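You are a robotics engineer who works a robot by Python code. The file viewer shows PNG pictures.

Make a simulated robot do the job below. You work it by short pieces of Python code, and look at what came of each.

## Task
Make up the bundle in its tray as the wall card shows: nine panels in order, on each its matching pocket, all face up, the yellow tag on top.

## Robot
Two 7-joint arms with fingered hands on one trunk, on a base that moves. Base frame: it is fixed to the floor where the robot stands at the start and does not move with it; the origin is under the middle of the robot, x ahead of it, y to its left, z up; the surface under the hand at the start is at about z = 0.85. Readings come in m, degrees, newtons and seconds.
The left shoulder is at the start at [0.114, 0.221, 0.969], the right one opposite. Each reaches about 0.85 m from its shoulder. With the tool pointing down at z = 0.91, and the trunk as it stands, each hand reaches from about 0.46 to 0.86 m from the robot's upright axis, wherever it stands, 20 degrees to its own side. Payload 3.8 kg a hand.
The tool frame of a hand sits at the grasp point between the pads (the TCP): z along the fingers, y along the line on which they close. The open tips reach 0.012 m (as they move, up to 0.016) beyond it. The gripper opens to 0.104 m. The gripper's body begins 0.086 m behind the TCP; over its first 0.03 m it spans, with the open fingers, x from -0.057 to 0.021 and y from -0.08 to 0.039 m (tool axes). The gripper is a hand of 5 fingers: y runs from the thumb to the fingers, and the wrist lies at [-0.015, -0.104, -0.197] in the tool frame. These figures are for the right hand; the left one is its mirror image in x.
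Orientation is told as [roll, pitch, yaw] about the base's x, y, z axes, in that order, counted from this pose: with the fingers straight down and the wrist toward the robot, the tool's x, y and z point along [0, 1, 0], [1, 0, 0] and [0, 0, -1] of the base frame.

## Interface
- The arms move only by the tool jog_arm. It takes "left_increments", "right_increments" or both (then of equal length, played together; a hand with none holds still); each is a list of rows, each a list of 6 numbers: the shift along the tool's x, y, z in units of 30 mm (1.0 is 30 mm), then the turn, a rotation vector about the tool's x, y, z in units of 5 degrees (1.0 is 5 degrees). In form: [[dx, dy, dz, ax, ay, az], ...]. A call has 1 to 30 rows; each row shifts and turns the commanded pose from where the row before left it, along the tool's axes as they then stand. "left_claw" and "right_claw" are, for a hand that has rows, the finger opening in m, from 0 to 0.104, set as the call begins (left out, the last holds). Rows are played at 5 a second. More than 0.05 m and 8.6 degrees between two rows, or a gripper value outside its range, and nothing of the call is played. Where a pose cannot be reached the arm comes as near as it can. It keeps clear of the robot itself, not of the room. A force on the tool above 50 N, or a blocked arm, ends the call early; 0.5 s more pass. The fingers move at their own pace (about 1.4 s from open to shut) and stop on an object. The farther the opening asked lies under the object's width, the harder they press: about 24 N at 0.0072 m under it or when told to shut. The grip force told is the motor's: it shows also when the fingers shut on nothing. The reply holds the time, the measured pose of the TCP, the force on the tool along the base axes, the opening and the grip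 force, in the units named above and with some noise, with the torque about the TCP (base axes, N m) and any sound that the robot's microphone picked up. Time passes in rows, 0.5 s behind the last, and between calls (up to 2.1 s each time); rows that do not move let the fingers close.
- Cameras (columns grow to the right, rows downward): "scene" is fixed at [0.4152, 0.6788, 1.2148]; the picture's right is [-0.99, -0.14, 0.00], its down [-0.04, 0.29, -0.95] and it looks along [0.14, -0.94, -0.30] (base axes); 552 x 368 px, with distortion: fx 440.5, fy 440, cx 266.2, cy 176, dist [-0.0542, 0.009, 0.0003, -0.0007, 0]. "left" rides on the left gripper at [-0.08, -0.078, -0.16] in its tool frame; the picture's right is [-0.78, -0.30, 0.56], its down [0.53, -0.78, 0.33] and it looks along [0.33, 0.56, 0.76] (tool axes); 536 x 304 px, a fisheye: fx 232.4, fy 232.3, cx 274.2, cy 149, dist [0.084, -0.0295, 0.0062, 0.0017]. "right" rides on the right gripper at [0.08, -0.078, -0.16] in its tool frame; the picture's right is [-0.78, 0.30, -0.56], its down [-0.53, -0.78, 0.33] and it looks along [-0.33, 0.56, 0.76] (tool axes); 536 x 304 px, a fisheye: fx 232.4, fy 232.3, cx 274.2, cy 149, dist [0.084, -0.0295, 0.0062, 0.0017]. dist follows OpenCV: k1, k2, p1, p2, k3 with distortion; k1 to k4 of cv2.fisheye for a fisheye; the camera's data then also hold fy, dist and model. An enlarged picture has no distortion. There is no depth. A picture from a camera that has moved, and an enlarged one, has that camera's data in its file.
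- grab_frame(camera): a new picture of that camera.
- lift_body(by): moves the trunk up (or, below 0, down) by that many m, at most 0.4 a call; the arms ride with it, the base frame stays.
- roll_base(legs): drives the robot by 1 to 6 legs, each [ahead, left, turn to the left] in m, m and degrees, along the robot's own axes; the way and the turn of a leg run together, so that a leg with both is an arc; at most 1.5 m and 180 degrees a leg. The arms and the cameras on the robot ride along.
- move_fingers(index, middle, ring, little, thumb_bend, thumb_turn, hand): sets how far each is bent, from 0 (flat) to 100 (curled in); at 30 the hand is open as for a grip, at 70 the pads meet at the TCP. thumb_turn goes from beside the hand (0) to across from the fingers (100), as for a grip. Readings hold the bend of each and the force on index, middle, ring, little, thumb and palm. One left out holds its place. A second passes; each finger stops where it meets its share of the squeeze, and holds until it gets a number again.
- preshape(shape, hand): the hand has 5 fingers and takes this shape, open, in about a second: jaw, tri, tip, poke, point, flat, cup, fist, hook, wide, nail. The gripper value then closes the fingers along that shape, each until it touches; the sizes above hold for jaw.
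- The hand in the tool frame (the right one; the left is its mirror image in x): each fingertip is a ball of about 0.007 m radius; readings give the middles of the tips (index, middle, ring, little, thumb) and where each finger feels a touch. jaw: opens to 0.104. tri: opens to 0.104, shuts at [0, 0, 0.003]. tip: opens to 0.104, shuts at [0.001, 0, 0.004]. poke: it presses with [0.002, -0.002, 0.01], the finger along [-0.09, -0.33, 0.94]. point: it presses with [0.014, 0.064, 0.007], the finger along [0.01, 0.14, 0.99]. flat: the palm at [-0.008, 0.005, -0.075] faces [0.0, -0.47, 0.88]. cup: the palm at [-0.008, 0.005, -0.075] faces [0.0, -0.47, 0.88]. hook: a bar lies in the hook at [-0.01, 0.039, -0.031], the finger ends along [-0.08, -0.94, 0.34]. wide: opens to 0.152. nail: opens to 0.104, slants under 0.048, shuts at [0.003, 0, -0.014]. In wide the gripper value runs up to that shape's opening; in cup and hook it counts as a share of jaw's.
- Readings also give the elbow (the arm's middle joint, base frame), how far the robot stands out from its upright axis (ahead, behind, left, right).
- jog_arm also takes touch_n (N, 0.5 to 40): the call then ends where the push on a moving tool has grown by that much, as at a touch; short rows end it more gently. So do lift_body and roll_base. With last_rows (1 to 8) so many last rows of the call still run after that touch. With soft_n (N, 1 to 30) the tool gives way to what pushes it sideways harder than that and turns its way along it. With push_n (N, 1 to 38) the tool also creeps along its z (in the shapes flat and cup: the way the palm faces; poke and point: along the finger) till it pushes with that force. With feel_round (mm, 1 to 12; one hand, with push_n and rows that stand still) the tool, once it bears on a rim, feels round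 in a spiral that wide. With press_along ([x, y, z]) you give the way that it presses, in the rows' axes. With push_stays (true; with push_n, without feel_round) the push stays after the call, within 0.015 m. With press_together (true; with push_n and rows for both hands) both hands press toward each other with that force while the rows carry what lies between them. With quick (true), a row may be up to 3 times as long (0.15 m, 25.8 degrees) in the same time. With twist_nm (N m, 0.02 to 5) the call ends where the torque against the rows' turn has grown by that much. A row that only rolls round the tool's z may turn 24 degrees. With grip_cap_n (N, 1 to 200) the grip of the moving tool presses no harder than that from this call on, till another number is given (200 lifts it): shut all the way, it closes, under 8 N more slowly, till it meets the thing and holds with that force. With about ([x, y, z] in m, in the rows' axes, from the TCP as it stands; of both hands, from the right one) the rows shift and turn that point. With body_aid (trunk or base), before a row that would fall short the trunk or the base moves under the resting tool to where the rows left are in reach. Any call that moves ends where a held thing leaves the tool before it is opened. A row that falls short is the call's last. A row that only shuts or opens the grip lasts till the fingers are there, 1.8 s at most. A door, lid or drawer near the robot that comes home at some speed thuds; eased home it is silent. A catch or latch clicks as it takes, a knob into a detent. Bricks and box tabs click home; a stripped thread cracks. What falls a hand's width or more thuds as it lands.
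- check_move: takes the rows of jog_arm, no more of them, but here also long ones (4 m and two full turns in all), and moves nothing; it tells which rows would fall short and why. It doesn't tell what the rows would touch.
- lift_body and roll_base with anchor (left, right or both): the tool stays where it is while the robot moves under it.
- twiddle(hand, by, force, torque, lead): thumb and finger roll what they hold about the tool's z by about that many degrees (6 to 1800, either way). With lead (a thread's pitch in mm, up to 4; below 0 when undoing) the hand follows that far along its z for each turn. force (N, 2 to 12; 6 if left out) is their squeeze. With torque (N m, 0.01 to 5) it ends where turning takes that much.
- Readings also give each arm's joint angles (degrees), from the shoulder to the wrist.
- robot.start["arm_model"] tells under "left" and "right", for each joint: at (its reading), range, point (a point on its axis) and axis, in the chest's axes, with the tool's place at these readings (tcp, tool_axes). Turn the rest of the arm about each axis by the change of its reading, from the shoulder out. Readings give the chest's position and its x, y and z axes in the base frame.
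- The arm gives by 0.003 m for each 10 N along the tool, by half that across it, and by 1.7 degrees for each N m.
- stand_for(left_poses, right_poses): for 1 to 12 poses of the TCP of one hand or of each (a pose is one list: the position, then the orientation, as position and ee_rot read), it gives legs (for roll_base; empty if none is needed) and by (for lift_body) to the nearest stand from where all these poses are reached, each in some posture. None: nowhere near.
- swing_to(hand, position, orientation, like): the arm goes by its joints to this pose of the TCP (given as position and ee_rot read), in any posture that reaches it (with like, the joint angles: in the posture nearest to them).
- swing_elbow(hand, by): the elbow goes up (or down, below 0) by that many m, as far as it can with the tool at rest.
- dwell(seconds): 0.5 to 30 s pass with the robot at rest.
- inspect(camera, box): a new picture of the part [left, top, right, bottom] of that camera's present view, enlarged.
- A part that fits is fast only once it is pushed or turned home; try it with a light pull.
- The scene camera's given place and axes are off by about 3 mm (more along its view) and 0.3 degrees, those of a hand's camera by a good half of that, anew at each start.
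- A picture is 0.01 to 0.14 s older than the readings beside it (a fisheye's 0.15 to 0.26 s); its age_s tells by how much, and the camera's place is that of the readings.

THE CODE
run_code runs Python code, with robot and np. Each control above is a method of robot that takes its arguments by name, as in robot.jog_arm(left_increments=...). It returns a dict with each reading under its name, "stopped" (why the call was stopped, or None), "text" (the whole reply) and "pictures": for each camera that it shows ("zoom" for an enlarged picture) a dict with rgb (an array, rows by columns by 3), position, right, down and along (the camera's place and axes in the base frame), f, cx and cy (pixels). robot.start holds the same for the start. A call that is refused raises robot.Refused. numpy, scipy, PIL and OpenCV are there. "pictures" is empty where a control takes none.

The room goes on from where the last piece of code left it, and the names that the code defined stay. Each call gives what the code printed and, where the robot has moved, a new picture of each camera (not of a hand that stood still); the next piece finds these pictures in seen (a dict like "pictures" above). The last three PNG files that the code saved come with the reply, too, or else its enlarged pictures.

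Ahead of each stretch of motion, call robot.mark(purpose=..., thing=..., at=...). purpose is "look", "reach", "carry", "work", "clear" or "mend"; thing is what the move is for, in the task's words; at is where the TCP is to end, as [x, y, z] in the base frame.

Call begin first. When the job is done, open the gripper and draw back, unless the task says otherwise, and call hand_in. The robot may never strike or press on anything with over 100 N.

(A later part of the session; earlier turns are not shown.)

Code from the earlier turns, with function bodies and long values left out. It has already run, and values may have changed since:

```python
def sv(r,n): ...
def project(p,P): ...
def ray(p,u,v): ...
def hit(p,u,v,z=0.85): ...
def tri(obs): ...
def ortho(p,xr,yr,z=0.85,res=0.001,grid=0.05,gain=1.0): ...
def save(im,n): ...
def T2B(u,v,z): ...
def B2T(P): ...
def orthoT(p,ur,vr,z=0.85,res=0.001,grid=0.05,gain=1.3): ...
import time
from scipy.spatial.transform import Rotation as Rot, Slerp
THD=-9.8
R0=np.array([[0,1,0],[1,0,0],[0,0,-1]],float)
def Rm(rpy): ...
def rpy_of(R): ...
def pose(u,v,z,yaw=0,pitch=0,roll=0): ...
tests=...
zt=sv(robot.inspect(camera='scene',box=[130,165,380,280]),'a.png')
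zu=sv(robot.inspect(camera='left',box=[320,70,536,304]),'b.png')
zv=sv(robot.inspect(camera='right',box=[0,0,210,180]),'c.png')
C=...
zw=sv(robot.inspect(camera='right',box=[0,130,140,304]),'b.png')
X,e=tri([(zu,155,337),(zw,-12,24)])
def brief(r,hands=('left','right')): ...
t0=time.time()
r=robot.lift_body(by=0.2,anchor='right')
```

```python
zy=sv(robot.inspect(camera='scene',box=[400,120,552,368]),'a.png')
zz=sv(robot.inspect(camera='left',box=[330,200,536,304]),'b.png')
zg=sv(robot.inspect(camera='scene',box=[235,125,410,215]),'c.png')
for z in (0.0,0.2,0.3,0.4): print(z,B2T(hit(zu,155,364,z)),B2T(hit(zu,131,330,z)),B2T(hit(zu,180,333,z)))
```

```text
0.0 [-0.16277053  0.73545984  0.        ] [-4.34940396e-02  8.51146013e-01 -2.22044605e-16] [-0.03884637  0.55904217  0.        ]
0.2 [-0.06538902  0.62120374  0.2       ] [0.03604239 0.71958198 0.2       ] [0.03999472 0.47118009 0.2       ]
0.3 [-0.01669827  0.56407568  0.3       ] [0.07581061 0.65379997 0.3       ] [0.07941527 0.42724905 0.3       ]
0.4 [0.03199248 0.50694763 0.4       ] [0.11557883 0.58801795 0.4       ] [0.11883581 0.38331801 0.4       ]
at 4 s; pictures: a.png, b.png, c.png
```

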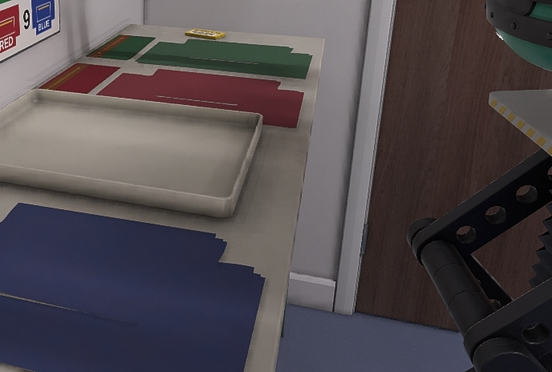

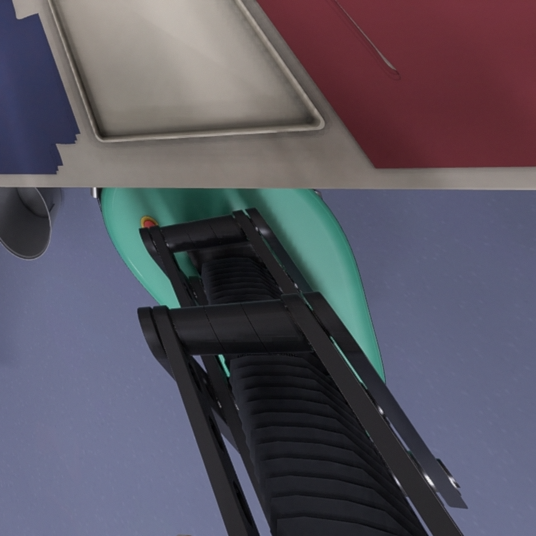

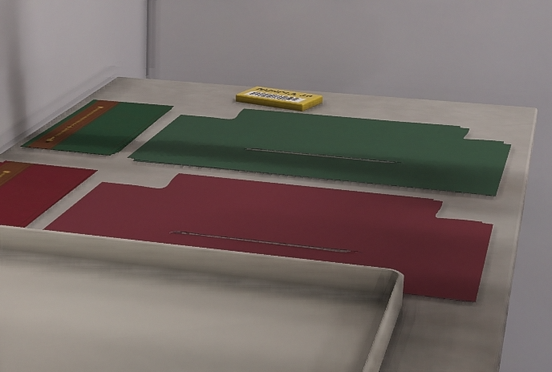

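```python
for o in ([(zy,505,352),(zz,150,322)],[(zy,418,235),(zz,305,308)]):
    X,e=tri(o); print(X.round(3),B2T(X).round(3),e)
for k,(h,p) in tests.items():
    r=robot.stand_for(**{h+'_poses':[p]}); print(k,r['legs'],r['by'])
tests['bpocket']=('left',pose(0.725,0.25,0.865,0)); tests['bplace']=('left',pose(0.565,-0.03,0.87,90)); tests['tray far l']=('left',pose(0.705,-0.04,0.865))
r=robot.stand_for(right_poses=[p for h,p in tests.values() if h=='right'],left_poses=[p for h,p in tests.values() if h=='left']); print(r)
```

```text
[0.126 0.114 0.778] [0.104 0.134 0.778] [0.006525596720033707, 0.006525596720033743]
[ 0.138 -0.101  0.782] [ 0.153 -0.076  0.782] [0.0012465848863118753, 0.0012465848863118933]
green far [[0.075, -0.075, 0.0]] -0.1
green up [[0.0, -0.075, 0.0]] 0.0
tray up [] 0.0
tray far [[0.075, 0.0, 0.0]] 0.0
gpocket [[0.075, -0.225, 0.0]] 0.0
pocket place [] -0.1
tag [[0.075, -0.15, 0.0]] -0.1
blue far [[0.075, 0.0, 0.0]] 0.0
tray up l [] 0.0
bpocket [[0.225, 0.0, 0.0]] -0.1
{'stopped': None, 'text': 'legs: [[0.15, -0.15, 0.0]]\nby: -0.1', 'legs': [[0.15, -0.15, 0.0]], 'by': -0.1, 'pictures': {}}
at 4 s; pictures: scene
```

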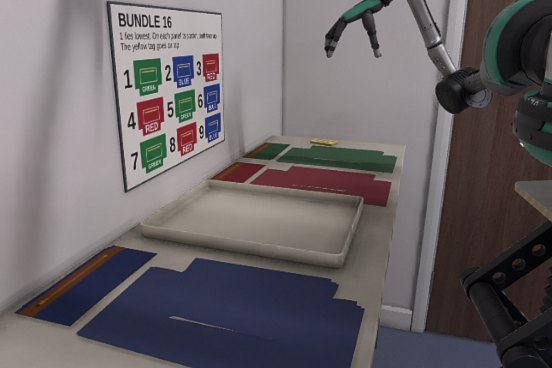

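```python
r=robot.roll_base(legs=[[0.085,-0.158,-9.8]]); brief(r); print(r['robot x, y, heading'],B2T(r['chest position']),r['stands out']); last=r
```

```text
t 5.6 stopped None
left uvz [ 0.6554 -0.1838  1.3759] rpy [0.2, 0.0, 0.3] F [-0.2, -0.6, 0.2] w 0.1036 g 0.1 ff [0.0, 0.0, 0.0, 0.1, 0.1, 0.0] elb [ 0.38 -0.    1.34] q [120.3, -11.3, -38.4, 37.5, 37.5, -108.9, 33.7]
right uvz [ 0.4612 -0.6293  1.1728] rpy [0.1, 0.1, 0.3] F [-0.3, -0.1, 0.6] w 0.1037 g 0.2 ff [0.0, 0.0, 0.0, 0.0, 0.0, 0.0] elb [ 0.19 -0.64  1.09] q [20.0, 62.1, 41.1, 114.0, 71.3, -114.2, 5.0]
[0.07, -0.1677, -9.8] [ 0.09572566 -0.15527233  1.202     ] [0.632, 0.382, 0.343, 0.554]
at 6 s; pictures: scene, right, left
```

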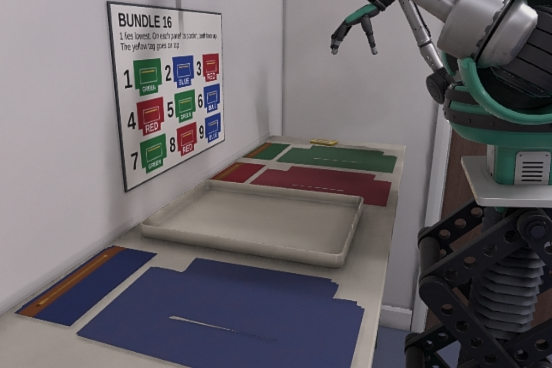

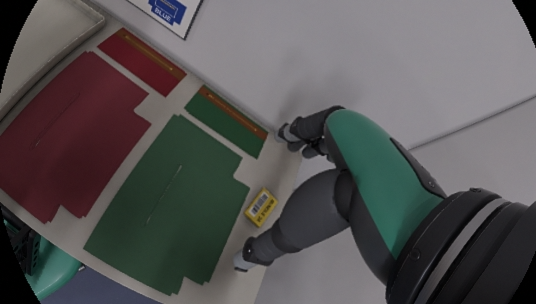

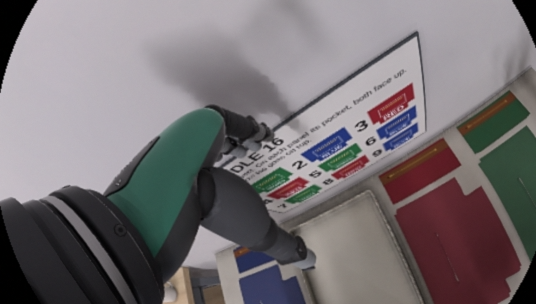

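```python
zg2=sv(robot.inspect(camera='right',box=[80,80,290,300]),'a.png')
save(orthoT(zg2,(0.29,0.82),(-0.87,-0.42),z=0.854,res=0.0005,gain=1.6),'b.png')
zg3=sv(robot.inspect(camera='right',box=[150,80,280,200]),'c.png')
save(orthoT(zg3,(0.58,0.80),(-0.76,-0.45),z=0.854,res=0.0003,gain=1.8,grid=0.02),'c.png')
```

```text
at 6 s; pictures: a.png, b.png, c.png
```

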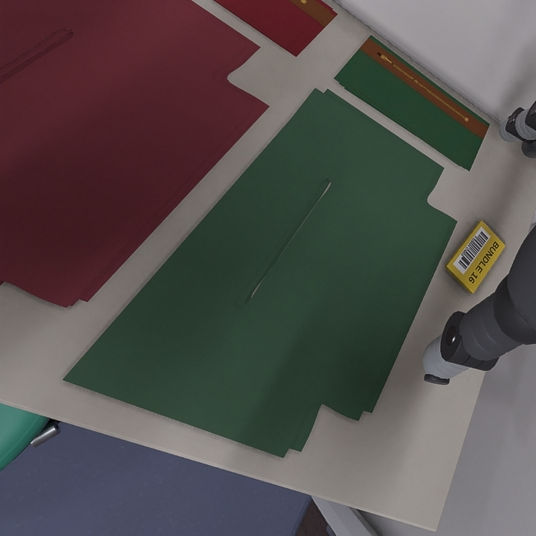

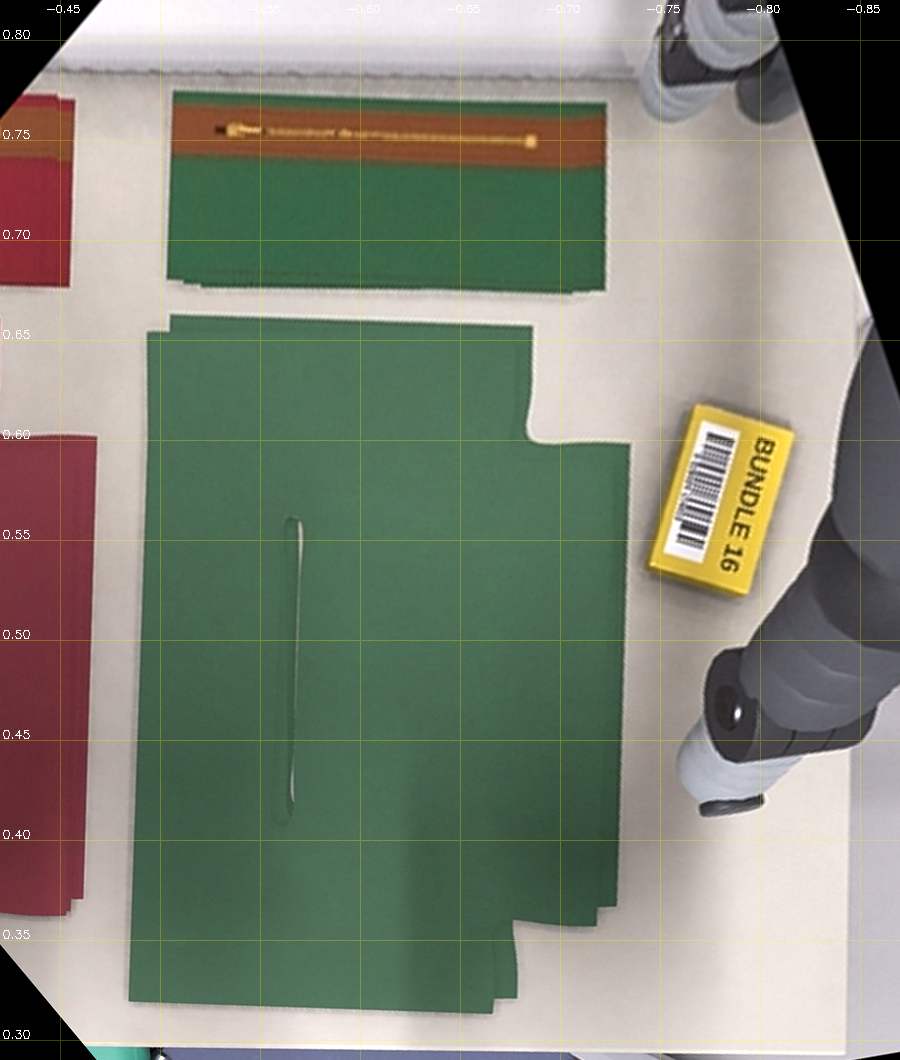

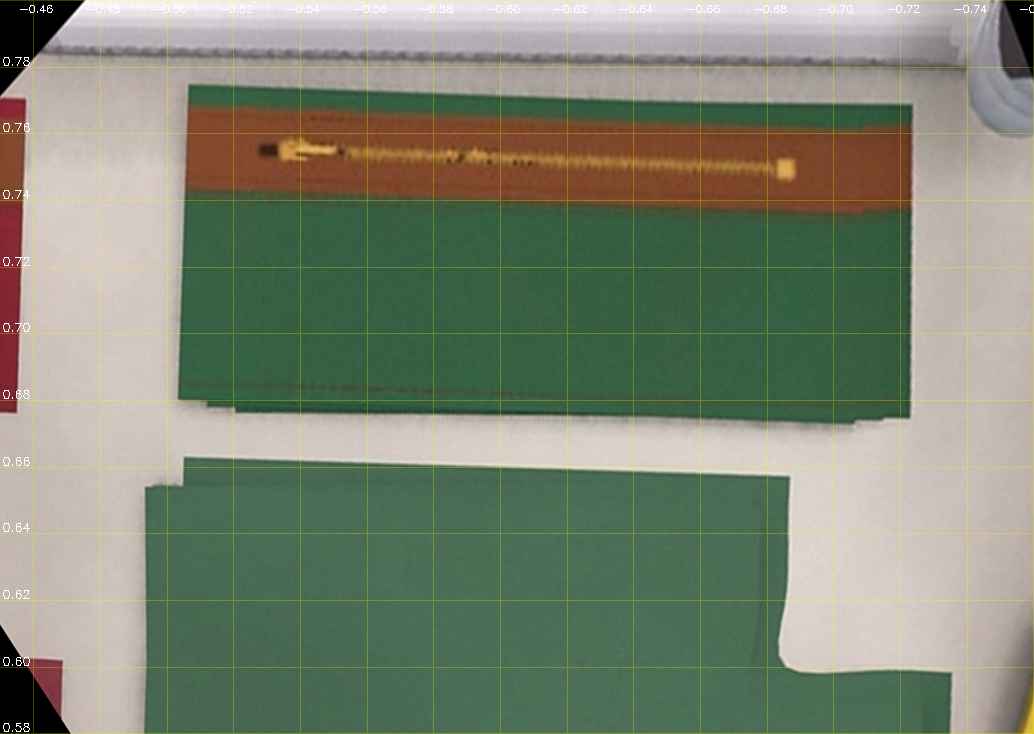

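```python
zg4=sv(robot.inspect(camera='scene',box=[240,135,320,175]),'a.png')
zg5=sv(robot.inspect(camera='scene',box=[335,140,415,185]),'b.png')
for k,o in {'near-left':[(zg2,63,380),(zg,497,196)],'far-left':[(zg2,315,89),(zg,133,159)],'pocket':[(zg2,334,78),(zg,110,154)],'near right':[(zg2,285,457),(zg,511,145)],
  'table corner':[(zg2,436,530),(zg,538,107)]}.items():
    X,e=tri(o); print(k,B2T(X).round(4),np.round(e,4))
```

```text
near-left [ 0.3194 -0.4855  0.8578] [0.0005 0.0005]
far-left [ 0.6548 -0.4944  0.8587] [0.0043 0.0043]
pocket [ 0.6818 -0.5038  0.8593] [0.0035 0.0035]
near right [ 0.3142 -0.6662  0.8596] [0.0006 0.0006]
table corner [ 0.2931 -0.8386  0.8614] [0.0021 0.0021]
at 6 s; pictures: a.png, b.png
```

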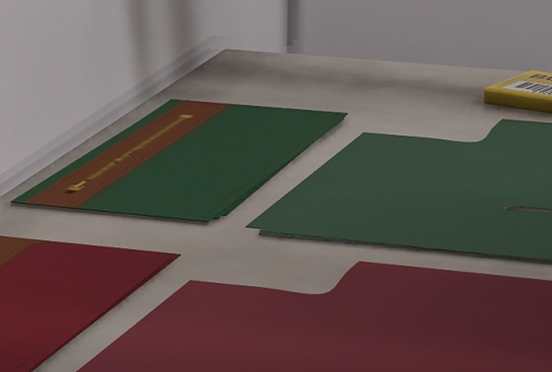

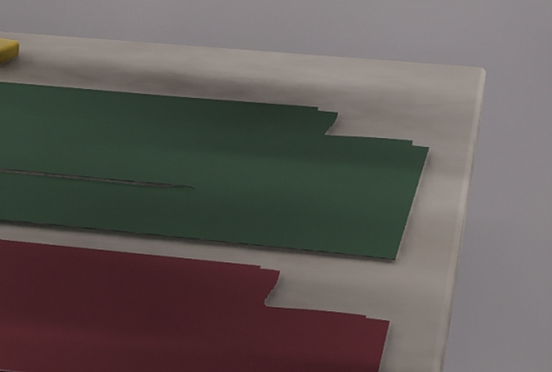

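```python
from scipy.interpolate import PchipInterpolator, CubicSpline
def cur(h,r=None):
    r=r or last
    e=r[h+'_ee_rot']; p=B2T(r[h+'_position'])
    return np.array([p[0],p[1],p[2],e[2]-THD,e[1],e[0]])   # u v z yaw pitch roll
def full(w):
    w=list(w)+[0]*(6-len(w)); return np.array(w,float)
def PR(w): return T2B(*w[:3]), Rm([w[5],w[4],w[3]+THD])
def rows_of(ws):
    out=[]
    for a,b in zip(ws[:-1],ws[1:]):
        pa,Ra=PR(a); pb,Rb=PR(b)
        out.append([float(x) for x in np.r_[Ra.T@(pb-pa)/0.03, np.degrees(Rot.from_matrix(Ra.T@Rb).as_rotvec())/5]])
    return out
def path(w0,wps,n=None,step=0.04,astep=7.0,ease=(0.2,0.25)):
    W=np.array([full(w0)]+[full(w) for w in wps])
    def seglen(D): return np.maximum(np.linalg.norm(D[:,:3],axis=1),np.linalg.norm(D[:,3:],axis=1)*step/astep)
    s=np.r_[0,np.cumsum(np.maximum(seglen(np.diff(W,axis=0)),1e-6))]
    f=PchipInterpolator(s,W,axis=0) if len(W)>2 else (lambda x: W[0]+np.outer(x/s[-1],W[1]-W[0]))
    ss=np.linspace(0,s[-1],600); D=f(ss); L=np.r_[0,np.cumsum(seglen(np.diff(D,axis=0)))]
    t=np.linspace(0,1,1001); vel=np.minimum(1,np.minimum((t+0.02)/max(ease[0],1e-3),(1.02-t)/max(ease[1],1e-3)))
    c=np.r_[0,np.cumsum((vel[1:]+vel[:-1])/2)]; mean=c[-1]/1000; c/=c[-1]
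    if n is None: n=max(2,int(np.ceil(L[-1]/step/mean)))
    q=np.interp(np.interp(np.linspace(0,1,n+1),t,c)*L[-1],L,ss)
    return list(f(q))
LOG=[]
def jog(paths,claw=None,check=False,quiet=False,**kw):
    global last
    n=max(len(p) for p in paths.values())-1; a={}
    for h,p in paths.items():
        rw=rows_of(p); rw+= [[0.0]*6]*(n-len(rw)); a[h+'_increments']=rw
    if check: return robot.check_move(**a)['text']
    for h,w in (claw or {}).items(): a[h+'_claw']=w
    t0=time.time(); r=robot.jog_arm(**a,**kw); last=r; LOG.append(r)
    if not quiet: print('rows',n,'real %.0fs'%(time.time()-t0)); brief(r,list(paths))
    return r
pr=path(cur('right'),[(0.585,-0.607,0.97,0),(0.61,-0.603,0.888,0)],n=16)
pl=path(cur('left'),[(0.57,0.22,1.30,-20)],n=16)
print(jog({'right':pr,'left':pl},check=True))
print(np.abs(np.array(rows_of(pl))).max(0),np.abs(np.array(rows_of(pr))).max(0))
```

```text
every row is in reach
left fingertips at the last pose, as now bent (base frame): [[0.645, 0.089, 1.296], [0.654, 0.103, 1.295], [0.664, 0.117, 1.299], [0.669, 0.132, 1.318], [0.547, 0.152, 1.297]]
right fingertips at the last pose, as now bent (base frame): [[0.557, -0.7, 0.888], [0.555, -0.717, 0.887], [0.552, -0.734, 0.891], [0.547, -0.748, 0.91], [0.44, -0.686, 0.889]]
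[1.02411357e+00 4.76353267e-01 1.97555421e-01 9.04713921e-04
 3.07408450e-03 3.12038771e-01] [0.08899371 0.49858112 0.78490118 0.00305641 0.00303603 0.00913525]
at 6 s; pictures: scene
```

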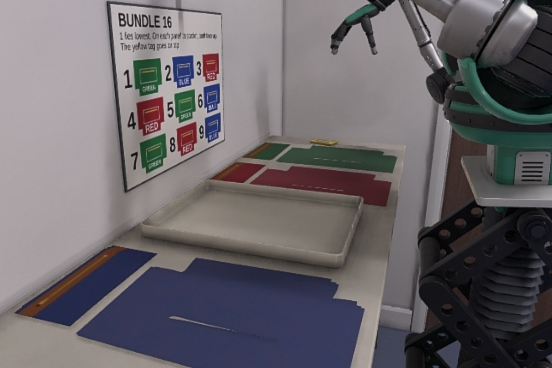

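```python
robot.mark(purpose='reach',thing='green panel',at=list(T2B(0.61,-0.603,0.87)))
r=jog({'right':pr,'left':pl},claw={'right':0.05}); print(r['right_fingertips'],r['chest position'])
```

```text
rows 16 real 9s
t 9.9 stopped None
right uvz [ 0.6098 -0.5994  0.8906] rpy [0.0, 0.1, 0.4] F [0.4, -0.7, 0.5] w 0.0502 g 0.1 ff [0.0, 0.1, 0.1, 0.1, 0.0, 0.0] elb [ 0.18 -0.6   1.02] q [10.5, 51.2, 6.0, 96.7, 50.8, -67.4, 1.6]
left uvz [0.5695 0.2228 1.2974] rpy [-0.3, -0.1, -19.9] F [0.2, 0.4, -0.4] w 0.1036 g 0.1 ff [0.0, 0.0, 0.0, 0.0, 0.0, 0.1] elb [0.26 0.33 1.25] q [105.7, 65.5, -50.7, 85.4, 90.4, -102.2, 1.6]
  >> left joints allow a turn about the tool's z of: [60.0, -120.0]
  >> right joints allow a turn about the tool's z of: [170.0, -110.0]
[[0.007, 0.0326, 0.0043], [-0.0108, 0.0324, 0.0037], [-0.0266, 0.0329, 0.0011], [-0.0422, 0.0353, -0.0129], [0.0002, -0.033, 0.0035]] [0.066, -0.1674, 1.2049]
at 10 s; pictures: scene, right, left
```

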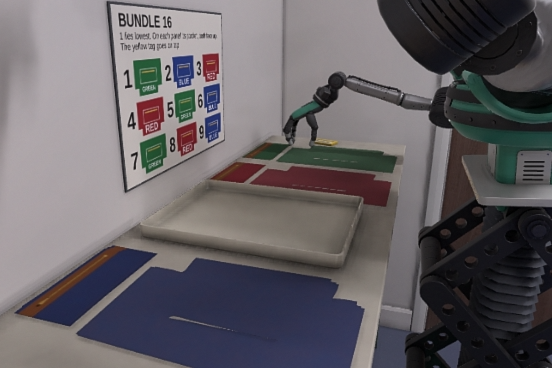

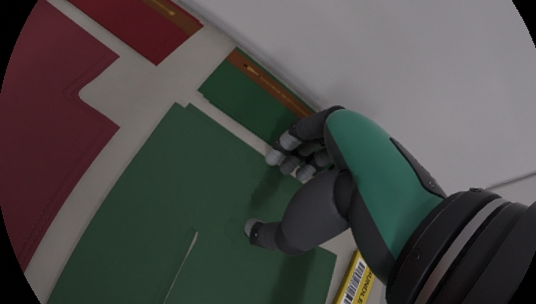

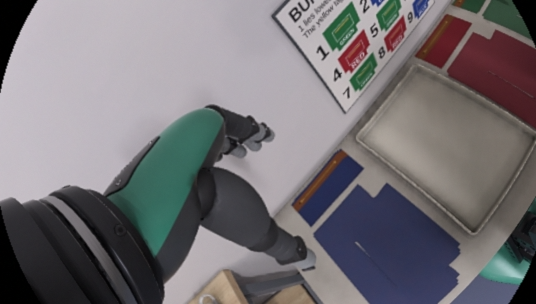

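```python
zh=sv(robot.inspect(camera='right',box=[150,40,330,250]),'a.png')
zi=sv(robot.inspect(camera='right',box=[160,60,230,130]),'b.png')
save(orthoT(zh,(0.52,0.80),(-0.70,-0.45),z=0.856,res=0.0003,gain=1.8,grid=0.02),'c.png')
```

```text
at 10 s; pictures: a.png, b.png, c.png
```

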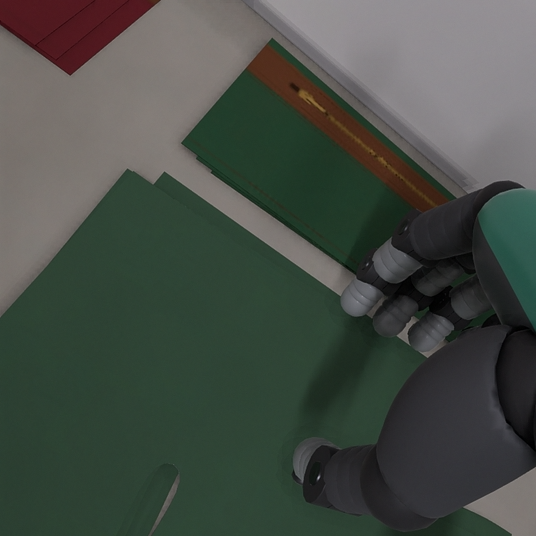

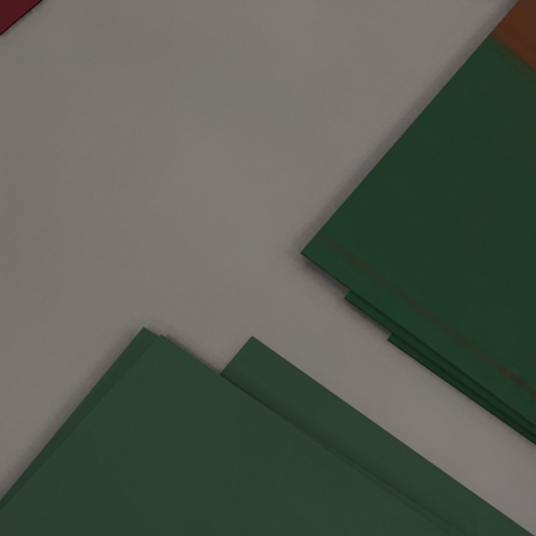

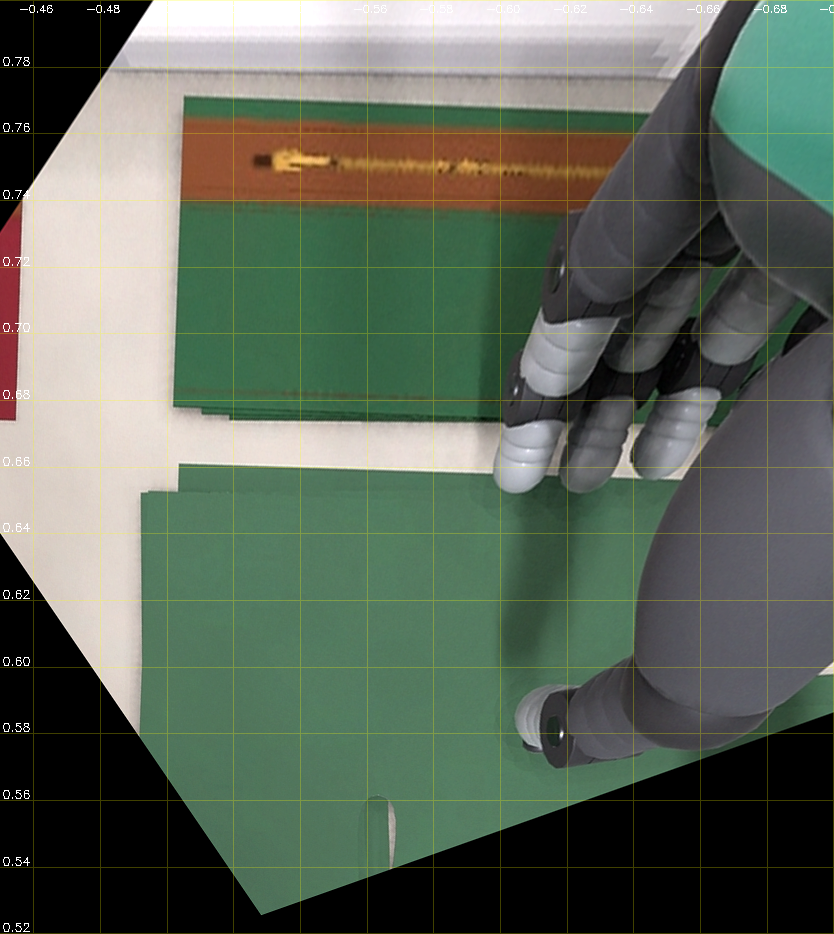

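```python
c=cur('right')
ws=[c]+[full((0.608,-0.602,z,0)) for z in [0.885,0.880,0.876,0.874]+list(np.arange(0.8728,0.858,-0.0012))]
r=jog({'right':ws},touch_n=1.5); print(r['text'])
```

```text
rows 17 real 9s
t 13.6 stopped stopped in row 16 (right hand): the force on the tool changed by as much as was asked; the commanded pose now lies on the row's line, as far along as the tool got
right uvz [ 0.6087 -0.604   0.8641] rpy [0.0, 0.0, -0.2] F [0.6, 1.0, 1.4] w 0.0506 g 0.0 ff [0.0, 0.0, 0.1, 0.0, 0.1, 0.0] elb [ 0.18 -0.6   1.02] q [9.1, 49.7, 5.2, 94.4, 49.5, -64.0, 0.6]
  >> right joints allow a turn about the tool's z of: [170.0, -100.0]
  >> stopped in row 16 (right hand): the force on the tool changed by as much as was asked; the commanded pose now lies on the row's line, as far along as the tool got
t: 13.6
left_position: [0.5993, 0.1227, 1.2973]
left_ee_rot: [-0.3, -0.1, -29.7]
left_contact_force: [-0.3, -0.9, 0.2]
left_wrist_torque: [-0.01, 0.01, 0.0]
left_gripper_width: 0.1036
left_grasp_force: 0.1
left_shape: jaw
left_bend: [30.0, 30.0, 30.0, 30.0, 30.0, 97.0]
left_finger forces: [0.0, 0.1, 0.1, 0.0, 0.1, 0.0]
left_fingertips: [[-0.0062, 0.0579, 0.0029], [0.011, 0.0595, 0.0034], [0.0287, 0.0601, 0.0004], [0.0427, 0.0568, -0.0193], [0.0002, -0.0587, 0.0014]]
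left_joint angles: [105.7, 65.5, -50.7, 85.4, 90.4, -102.2, 1.5]
left_elbow: [0.3161, 0.2762, 1.2482]
right_position: [0.497, -0.6988, 0.8641]
right_ee_rot: [0.0, 0.0, -10.0]
right_contact_force: [0.6, 1.0, 1.4]
right_wrist_torque: [0.01, -0.02, 0.02]
right_gripper_width: 0.0506
right_grasp_force: 0.0
right_shape: jaw
right_bend: [51.0, 51.0, 50.0, 51.0, 50.0, 100.0]
right_finger forces: [0.0, 0.0, 0.1, 0.0, 0.1, 0.0]
right_fingertips: [[0.007, 0.0326, 0.0043], [-0.0108, 0.0324, 0.0037], [-0.0266, 0.0329, 0.0011], [-0.0422, 0.0353, -0.0129], [0.0002, -0.033, 0.0035]]
right_joint angles: [9.1, 49.7, 5.2, 94.4, 49.5, -64.0, 0.6]
right_elbow: [0.0732, -0.6213, 1.0172]
right joints allow a turn about the tool's z of: [170.0, -100.0]
trunk travel left (down, up): [-0.276, 0.18]
robot x, y, heading: [0.0706, -0.1676, -9.5]
stands out: [0.574, 0.382, 0.545, 0.517]
chest position: [0.066, -0.1672, 1.2049]
chest axes: [[0.9825, -0.1647, -0.0866], [0.1653, 0.9862, -0.0001], [0.0854, -0.0142, 0.9962]]
stopped in row 16 (right hand): the force on the tool changed by as much as was asked; the commanded pose now lies on the row's line, as far along as the tool got
at 14 s; pictures: scene, right
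```

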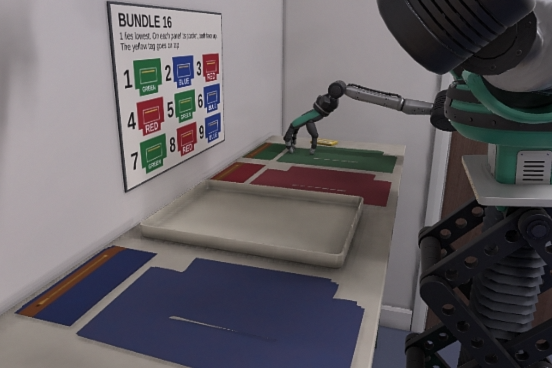

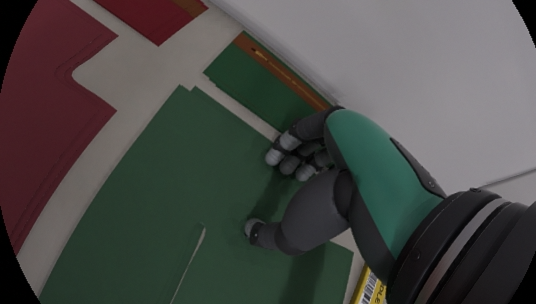

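```python
robot.mark(purpose='work',thing='green panel',at=list(T2B(0.608,-0.603,0.863)))
c=cur('right')
r=jog({'right':[c]*5},push_n=2.5); print(r['right_fingertips'],r['right_wrist_torque'])
zj=sv(robot.inspect(camera='right',box=[200,110,340,260]),'a.png')
zk=sv(robot.inspect(camera='scene',box=[255,115,345,175]),'b.png')
```

```text
rows 4 real 4s
t 14.7 stopped None
right uvz [ 0.6082 -0.604   0.8644] rpy [-0.1, -0.3, -0.2] F [0.0, -0.1, 3.2] w 0.0499 g 0.0 ff [0.0, 0.1, 0.0, 0.1, 0.0, 0.1] elb [ 0.18 -0.6   1.02] q [8.8, 49.7, 5.5, 94.7, 49.5, -63.8, 0.5]
  >> left_mean force: [-0.09, 0.39, -0.08]
  >> right_mean force: [0.11, 0.64, 2.76]
  >> right joints allow a turn about the tool's z of: [170.0, -100.0]
[[0.007, 0.0326, 0.0043], [-0.0108, 0.0324, 0.0037], [-0.0266, 0.0329, 0.0011], [-0.0422, 0.0353, -0.0129], [0.0002, -0.033, 0.0035]] [-0.01, -0.12, -0.01]
at 15 s; pictures: scene, a.png, b.png
```

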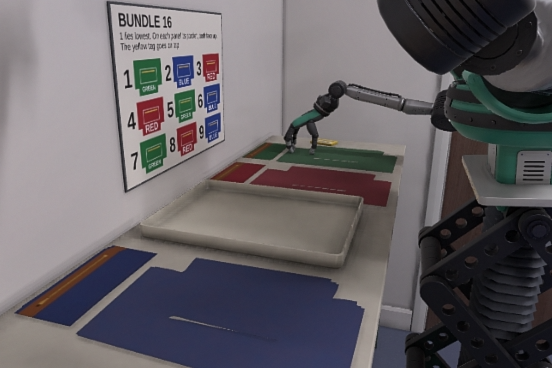

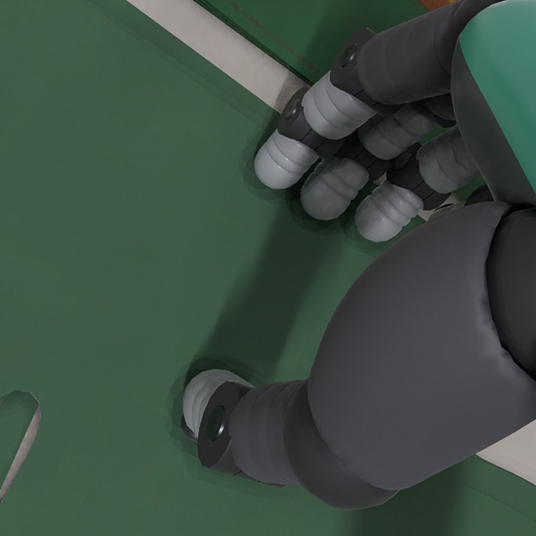

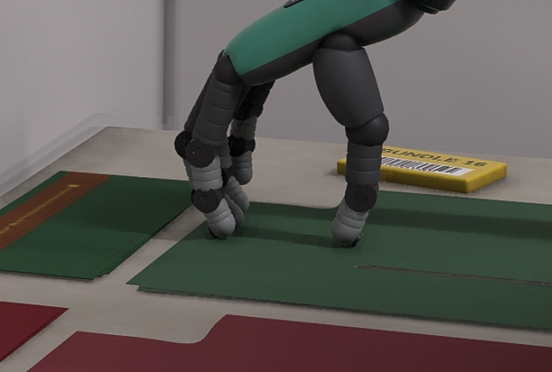

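```python
c=cur('right'); c2=c.copy(); c2[4]-=0.6
r=jog({'right':[c,c2,c2,c2]},push_n=2.5); print(r['right_wrist_torque'])
c=cur('right')
r=jog({'right':[c]*5},claw={'right':0.0},push_n=2.5); print(r['right_fingertips'],r['right_wrist_torque'])
zj=sv(robot.inspect(camera='right',box=[150,60,350,280]),'a.png')
zk=sv(robot.inspect(camera='scene',box=[255,115,345,175]),'b.png')
```

```text
rows 3 real 4s
t 15.8 stopped None
right uvz [ 0.6074 -0.6042  0.8631] rpy [-0.1, -0.5, -0.4] F [0.7, 0.7, 2.0] w 0.0505 g 0.0 ff [0.0, 0.0, 0.0, 0.1, 0.1, 0.0] elb [ 0.17 -0.6   1.02] q [8.3, 49.6, 5.8, 95.0, 49.4, -63.5, 0.8]
  >> left_mean force: [0.33, 0.18, 0.06]
  >> right_mean force: [-0.18, -0.08, 3.18]
  >> right joints allow a turn about the tool's z of: [170.0, -100.0]
[0.02, 0.06, -0.01]
rows 4 real 5s
t 17.1 stopped None
right uvz [ 0.608  -0.6045  0.8636] rpy [-0.1, -0.6, -0.4] F [-1.4, 0.8, 3.6] w 0.0213 g 0.0 ff [0.0, 0.1, 0.0, 0.0, 0.0, 0.1] elb [ 0.18 -0.6   1.02] q [8.5, 49.6, 5.8, 94.8, 49.4, -63.4, 0.7]
  >> left_mean force: [-0.08, -0.05, -0.13]
  >> right_mean force: [-0.75, 0.21, 2.21]
  >> right joints allow a turn about the tool's z of: [170.0, -100.0]
[[0.0058, 0.0149, 0.004], [-0.0113, 0.015, 0.0042], [-0.0271, 0.0161, -0.0002], [-0.0426, 0.0184, -0.0128], [0.0, -0.0226, 0.0027]] [0.01, 0.14, -0.01]
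at 17 s; pictures: scene, right, a.png, b.png
```

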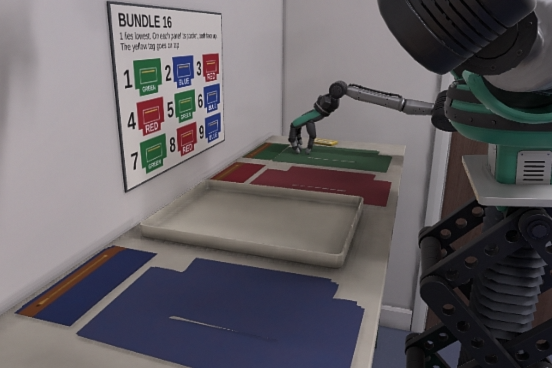

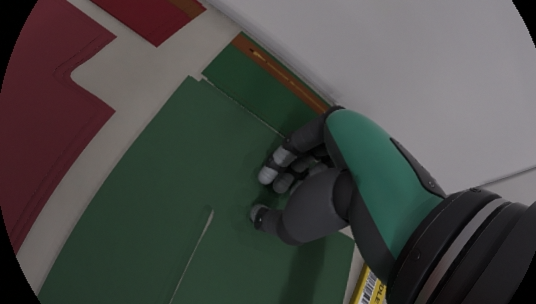

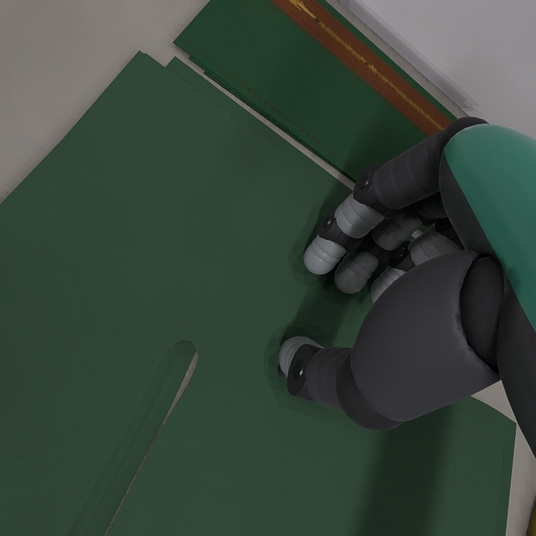

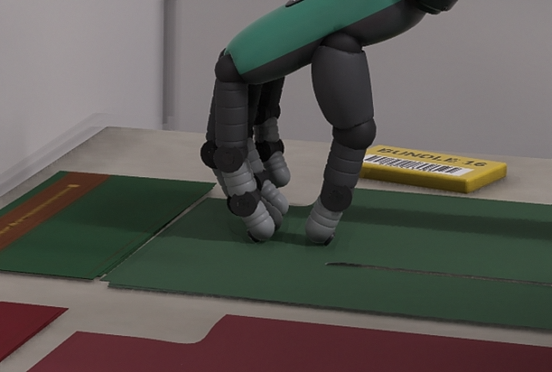

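```python
g=robot.grab_frame(camera='right'); print(g['text'][:1500]); 
zj=sv(robot.inspect(camera='right',box=[150,60,350,280]),'a.png')
zk=sv(robot.inspect(camera='scene',box=[255,115,345,175]),'b.png')
save(orthoT(zj,(0.52,0.80),(-0.70,-0.45),z=0.854,res=0.0003,gain=1.8,grid=0.02),'c.png')
```

```text
taken
at 18 s; pictures: a.png, b.png, c.png
```

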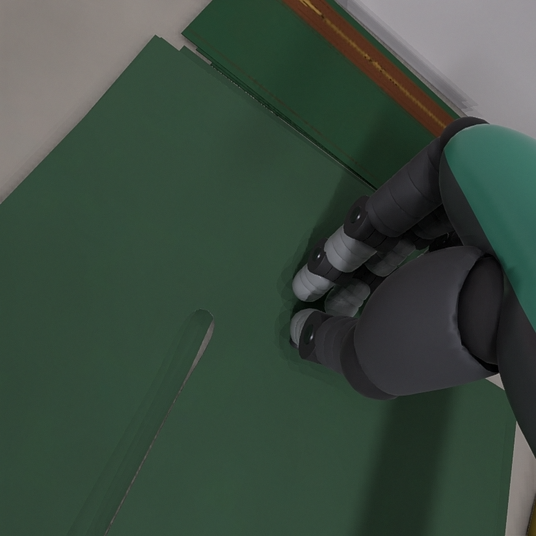

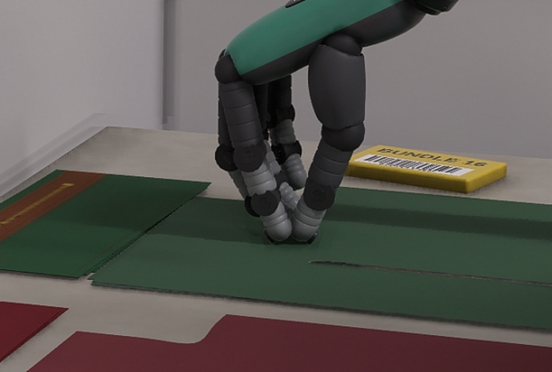

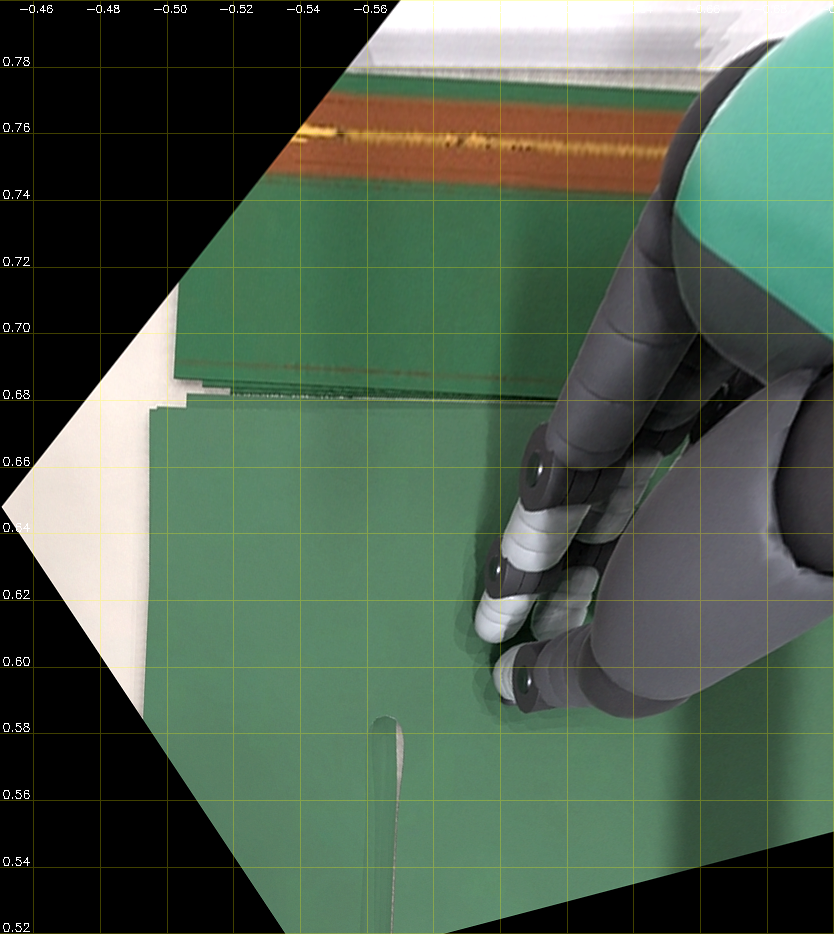

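```python
robot.mark(purpose='carry',thing='green panel',at=list(T2B(0.604,-0.604,0.885)))
c=cur('right')
r=jog({'right':path(c,[(0.604,-0.604,0.885,0)],n=5)}); print(r['right_fingertips'],r['right_wrist_torque'])
zj=sv(robot.inspect(camera='right',box=[150,60,350,280]),'a.png')
zk=sv(robot.inspect(camera='scene',box=[255,115,345,175]),'b.png')
```

```text
rows 5 real 8s
t 20.2 stopped None
right uvz [ 0.605  -0.6026  0.884 ] rpy [-0.2, -0.3, 0.0] F [0.1, 0.0, 0.2] w 0.0001 g 24.3 ff [0.0, 0.0, 0.0, 0.1, 0.0, 0.1] elb [ 0.18 -0.6   1.02] q [8.3, 51.1, 7.1, 97.1, 50.6, -66.1, 1.4]
  >> right joints allow a turn about the tool's z of: [100.0, -110.0]
[[0.0051, 0.006, 0.0052], [-0.0106, 0.0015, 0.0042], [-0.0274, 0.0034, 0.0006], [-0.0423, 0.0057, -0.0113], [-0.001, -0.0006, 0.0025]] [0.02, 0.04, -0.01]
at 21 s; pictures: scene, right, a.png, b.png
```

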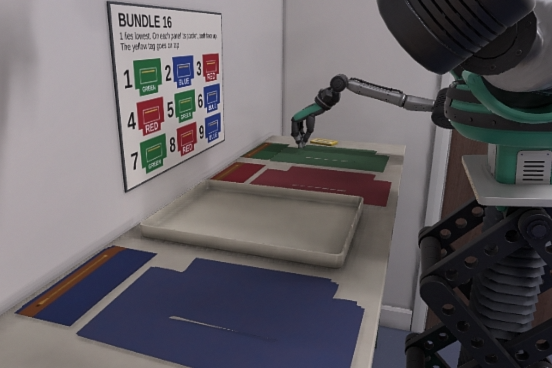

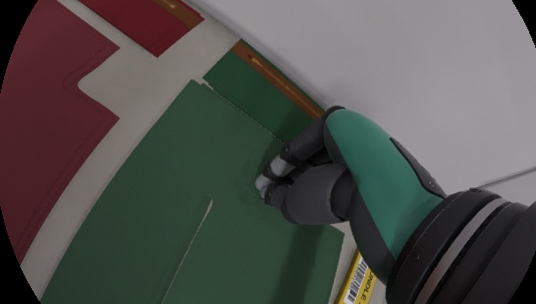

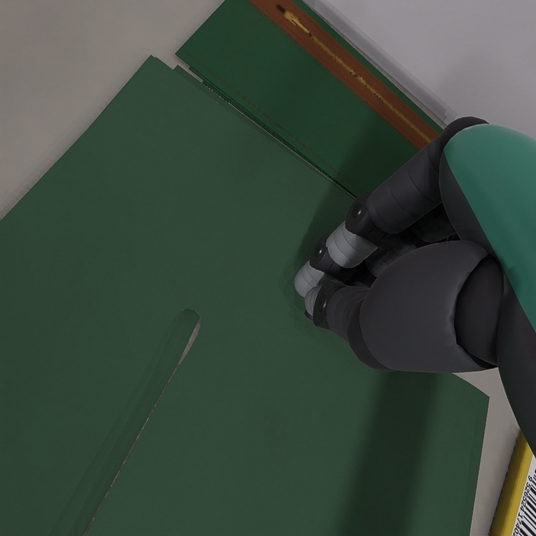

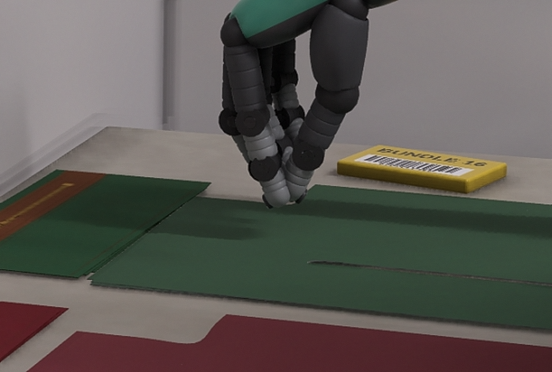

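```python
robot.mark(purpose='mend',thing='green panel',at=list(T2B(0.621,-0.604,0.864)))
c=cur('right')
r=jog({'right':path(c,[(0.618,-0.604,0.878,0,-0.2),(0.621,-0.604,0.867,0,-0.2)],n=6)},claw={'right':0.07}); print(r['right_fingertips'],r['right_wrist_torque'])
c=cur('right')
r=jog({'right':[c]*7},push_n=7); print(r['right_fingertips'],r['right_wrist_torque'])
zk=sv(robot.inspect(camera='scene',box=[270,125,330,165]),'b.png')
```

```text
rows 6 real 4s
t 22.1 stopped None
right uvz [ 0.6202 -0.6054  0.866 ] rpy [0.3, -0.1, 0.1] F [0.5, -0.3, 0.0] w 0.0699 g 0.1 ff [0.1, 0.0, 0.1, 0.1, 0.0, 0.1] elb [ 0.19 -0.6   1.02] q [12.8, 49.4, 3.1, 91.6, 50.0, -64.1, -0.6]
  >> right joints allow a turn about the tool's z of: [160.0, -90.0]
[[0.0063, 0.0421, 0.0047], [-0.0106, 0.042, 0.0033], [-0.0265, 0.0422, 0.0006], [-0.0422, 0.0426, -0.0113], [0.0001, -0.0433, 0.0028]] [0.01, 0.0, -0.01]
rows 6 real 6s
t 23.6 stopped None
right uvz [ 0.6216 -0.605   0.8626] rpy [0.2, -0.3, 0.2] F [0.4, -0.1, 6.2] w 0.0697 g 0.0 ff [0.1, 0.1, 0.1, 0.0, 0.0, 0.0] elb [ 0.19 -0.59  1.02] q [12.6, 49.1, 3.0, 91.2, 49.9, -63.5, -1.0]
  >> left_mean force: [-0.15, -0.21, -0.14]
  >> right_mean force: [-0.01, -0.01, 4.71]
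  >> right joints allow a turn about the tool's z of: [150.0, -90.0]
[[0.0063, 0.0421, 0.0047], [-0.0109, 0.0426, 0.0029], [-0.0265, 0.0422, 0.0006], [-0.0422, 0.0426, -0.0113], [0.0001, -0.0433, 0.0028]] [-0.04, 0.01, -0.01]
at 24 s; pictures: scene, right, b.png
```

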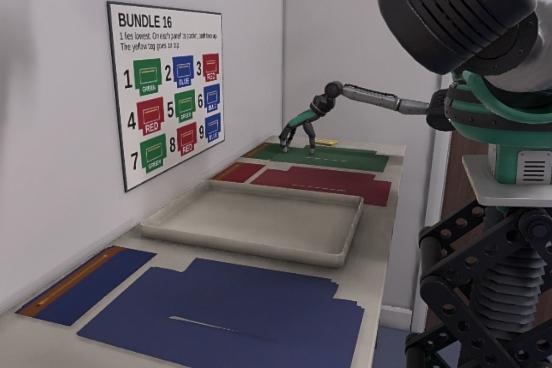

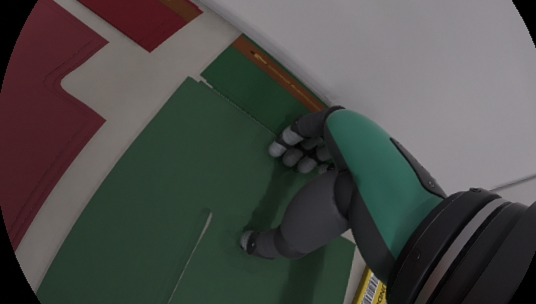

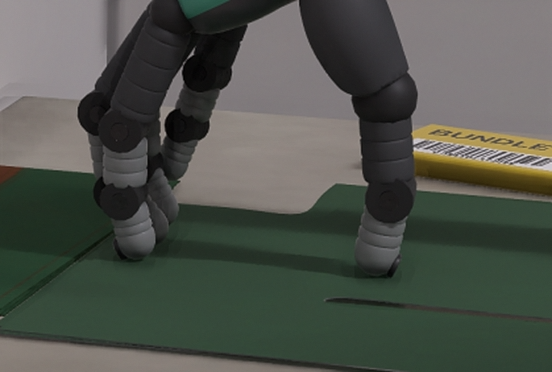

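```python
c=cur('right')
r=jog({'right':[c]*4},claw={'right':0.05},push_n=7); print(r['right_fingertips'],r['right_wrist_torque'])
zj=sv(robot.inspect(camera='right',box=[150,60,350,280]),'a.png')
zk=sv(robot.inspect(camera='scene',box=[270,125,330,165]),'b.png')
```

```text
rows 3 real 6s
t 24.7 stopped None
right uvz [ 0.6217 -0.6054  0.8628] rpy [0.2, -0.3, 0.2] F [-0.2, -0.5, 6.9] w 0.0552 g 20.6 ff [0.0, 0.1, 0.0, 0.0, 0.0, 0.1] elb [ 0.19 -0.59  1.02] q [12.7, 49.1, 3.0, 91.1, 49.8, -63.5, -0.9]
  >> left_mean force: [0.15, 0.12, -0.05]
  >> right_mean force: [0.0, 0.27, 6.47]
  >> right joints allow a turn about the tool's z of: [160.0, -90.0]
[[0.006, 0.0316, 0.0045], [-0.0104, 0.034, 0.0045], [-0.0263, 0.0319, 0.0008], [-0.0433, 0.0413, -0.0124], [-0.0005, -0.0376, 0.0028]] [-0.07, 0.0, 0.0]
at 25 s; pictures: scene, right, a.png, b.png
```

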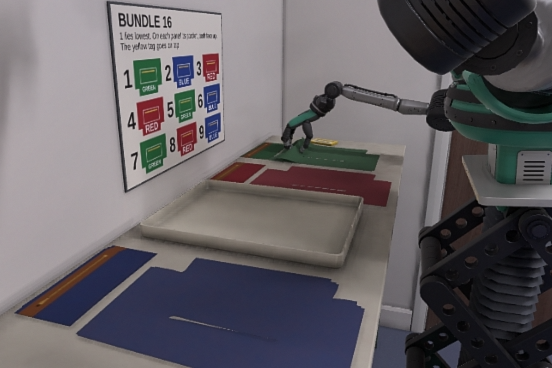

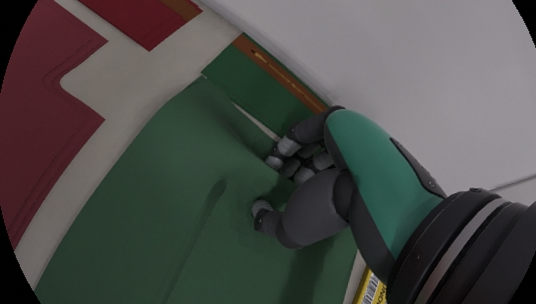

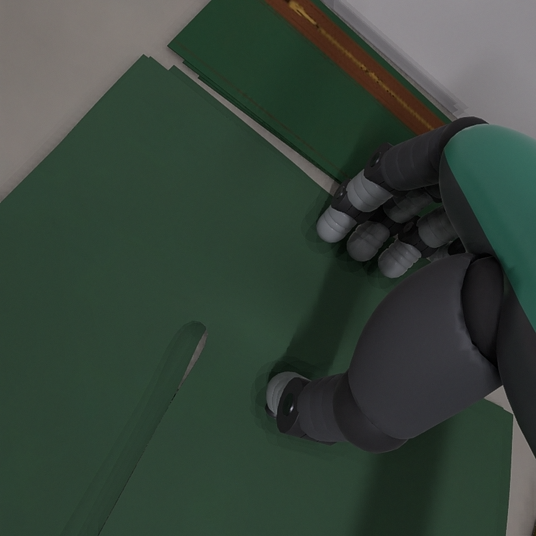

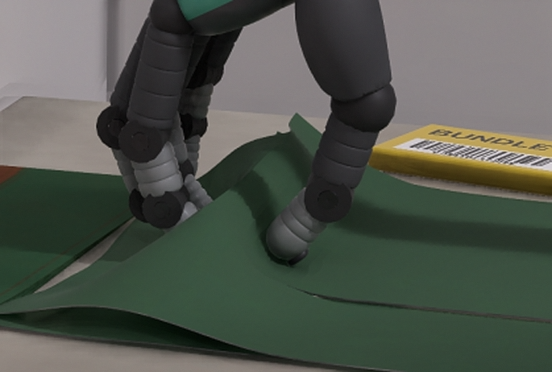

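```python
zj=sv(robot.inspect(camera='right',box=[120,50,350,290]),'a.png')
zk=sv(robot.inspect(camera='scene',box=[262,135,322,175]),'b.png')
zl=sv(robot.inspect(camera='scene',box=[245,110,410,200]),'c.png')
```

```text
at 26 s; pictures: a.png, b.png, c.png
```

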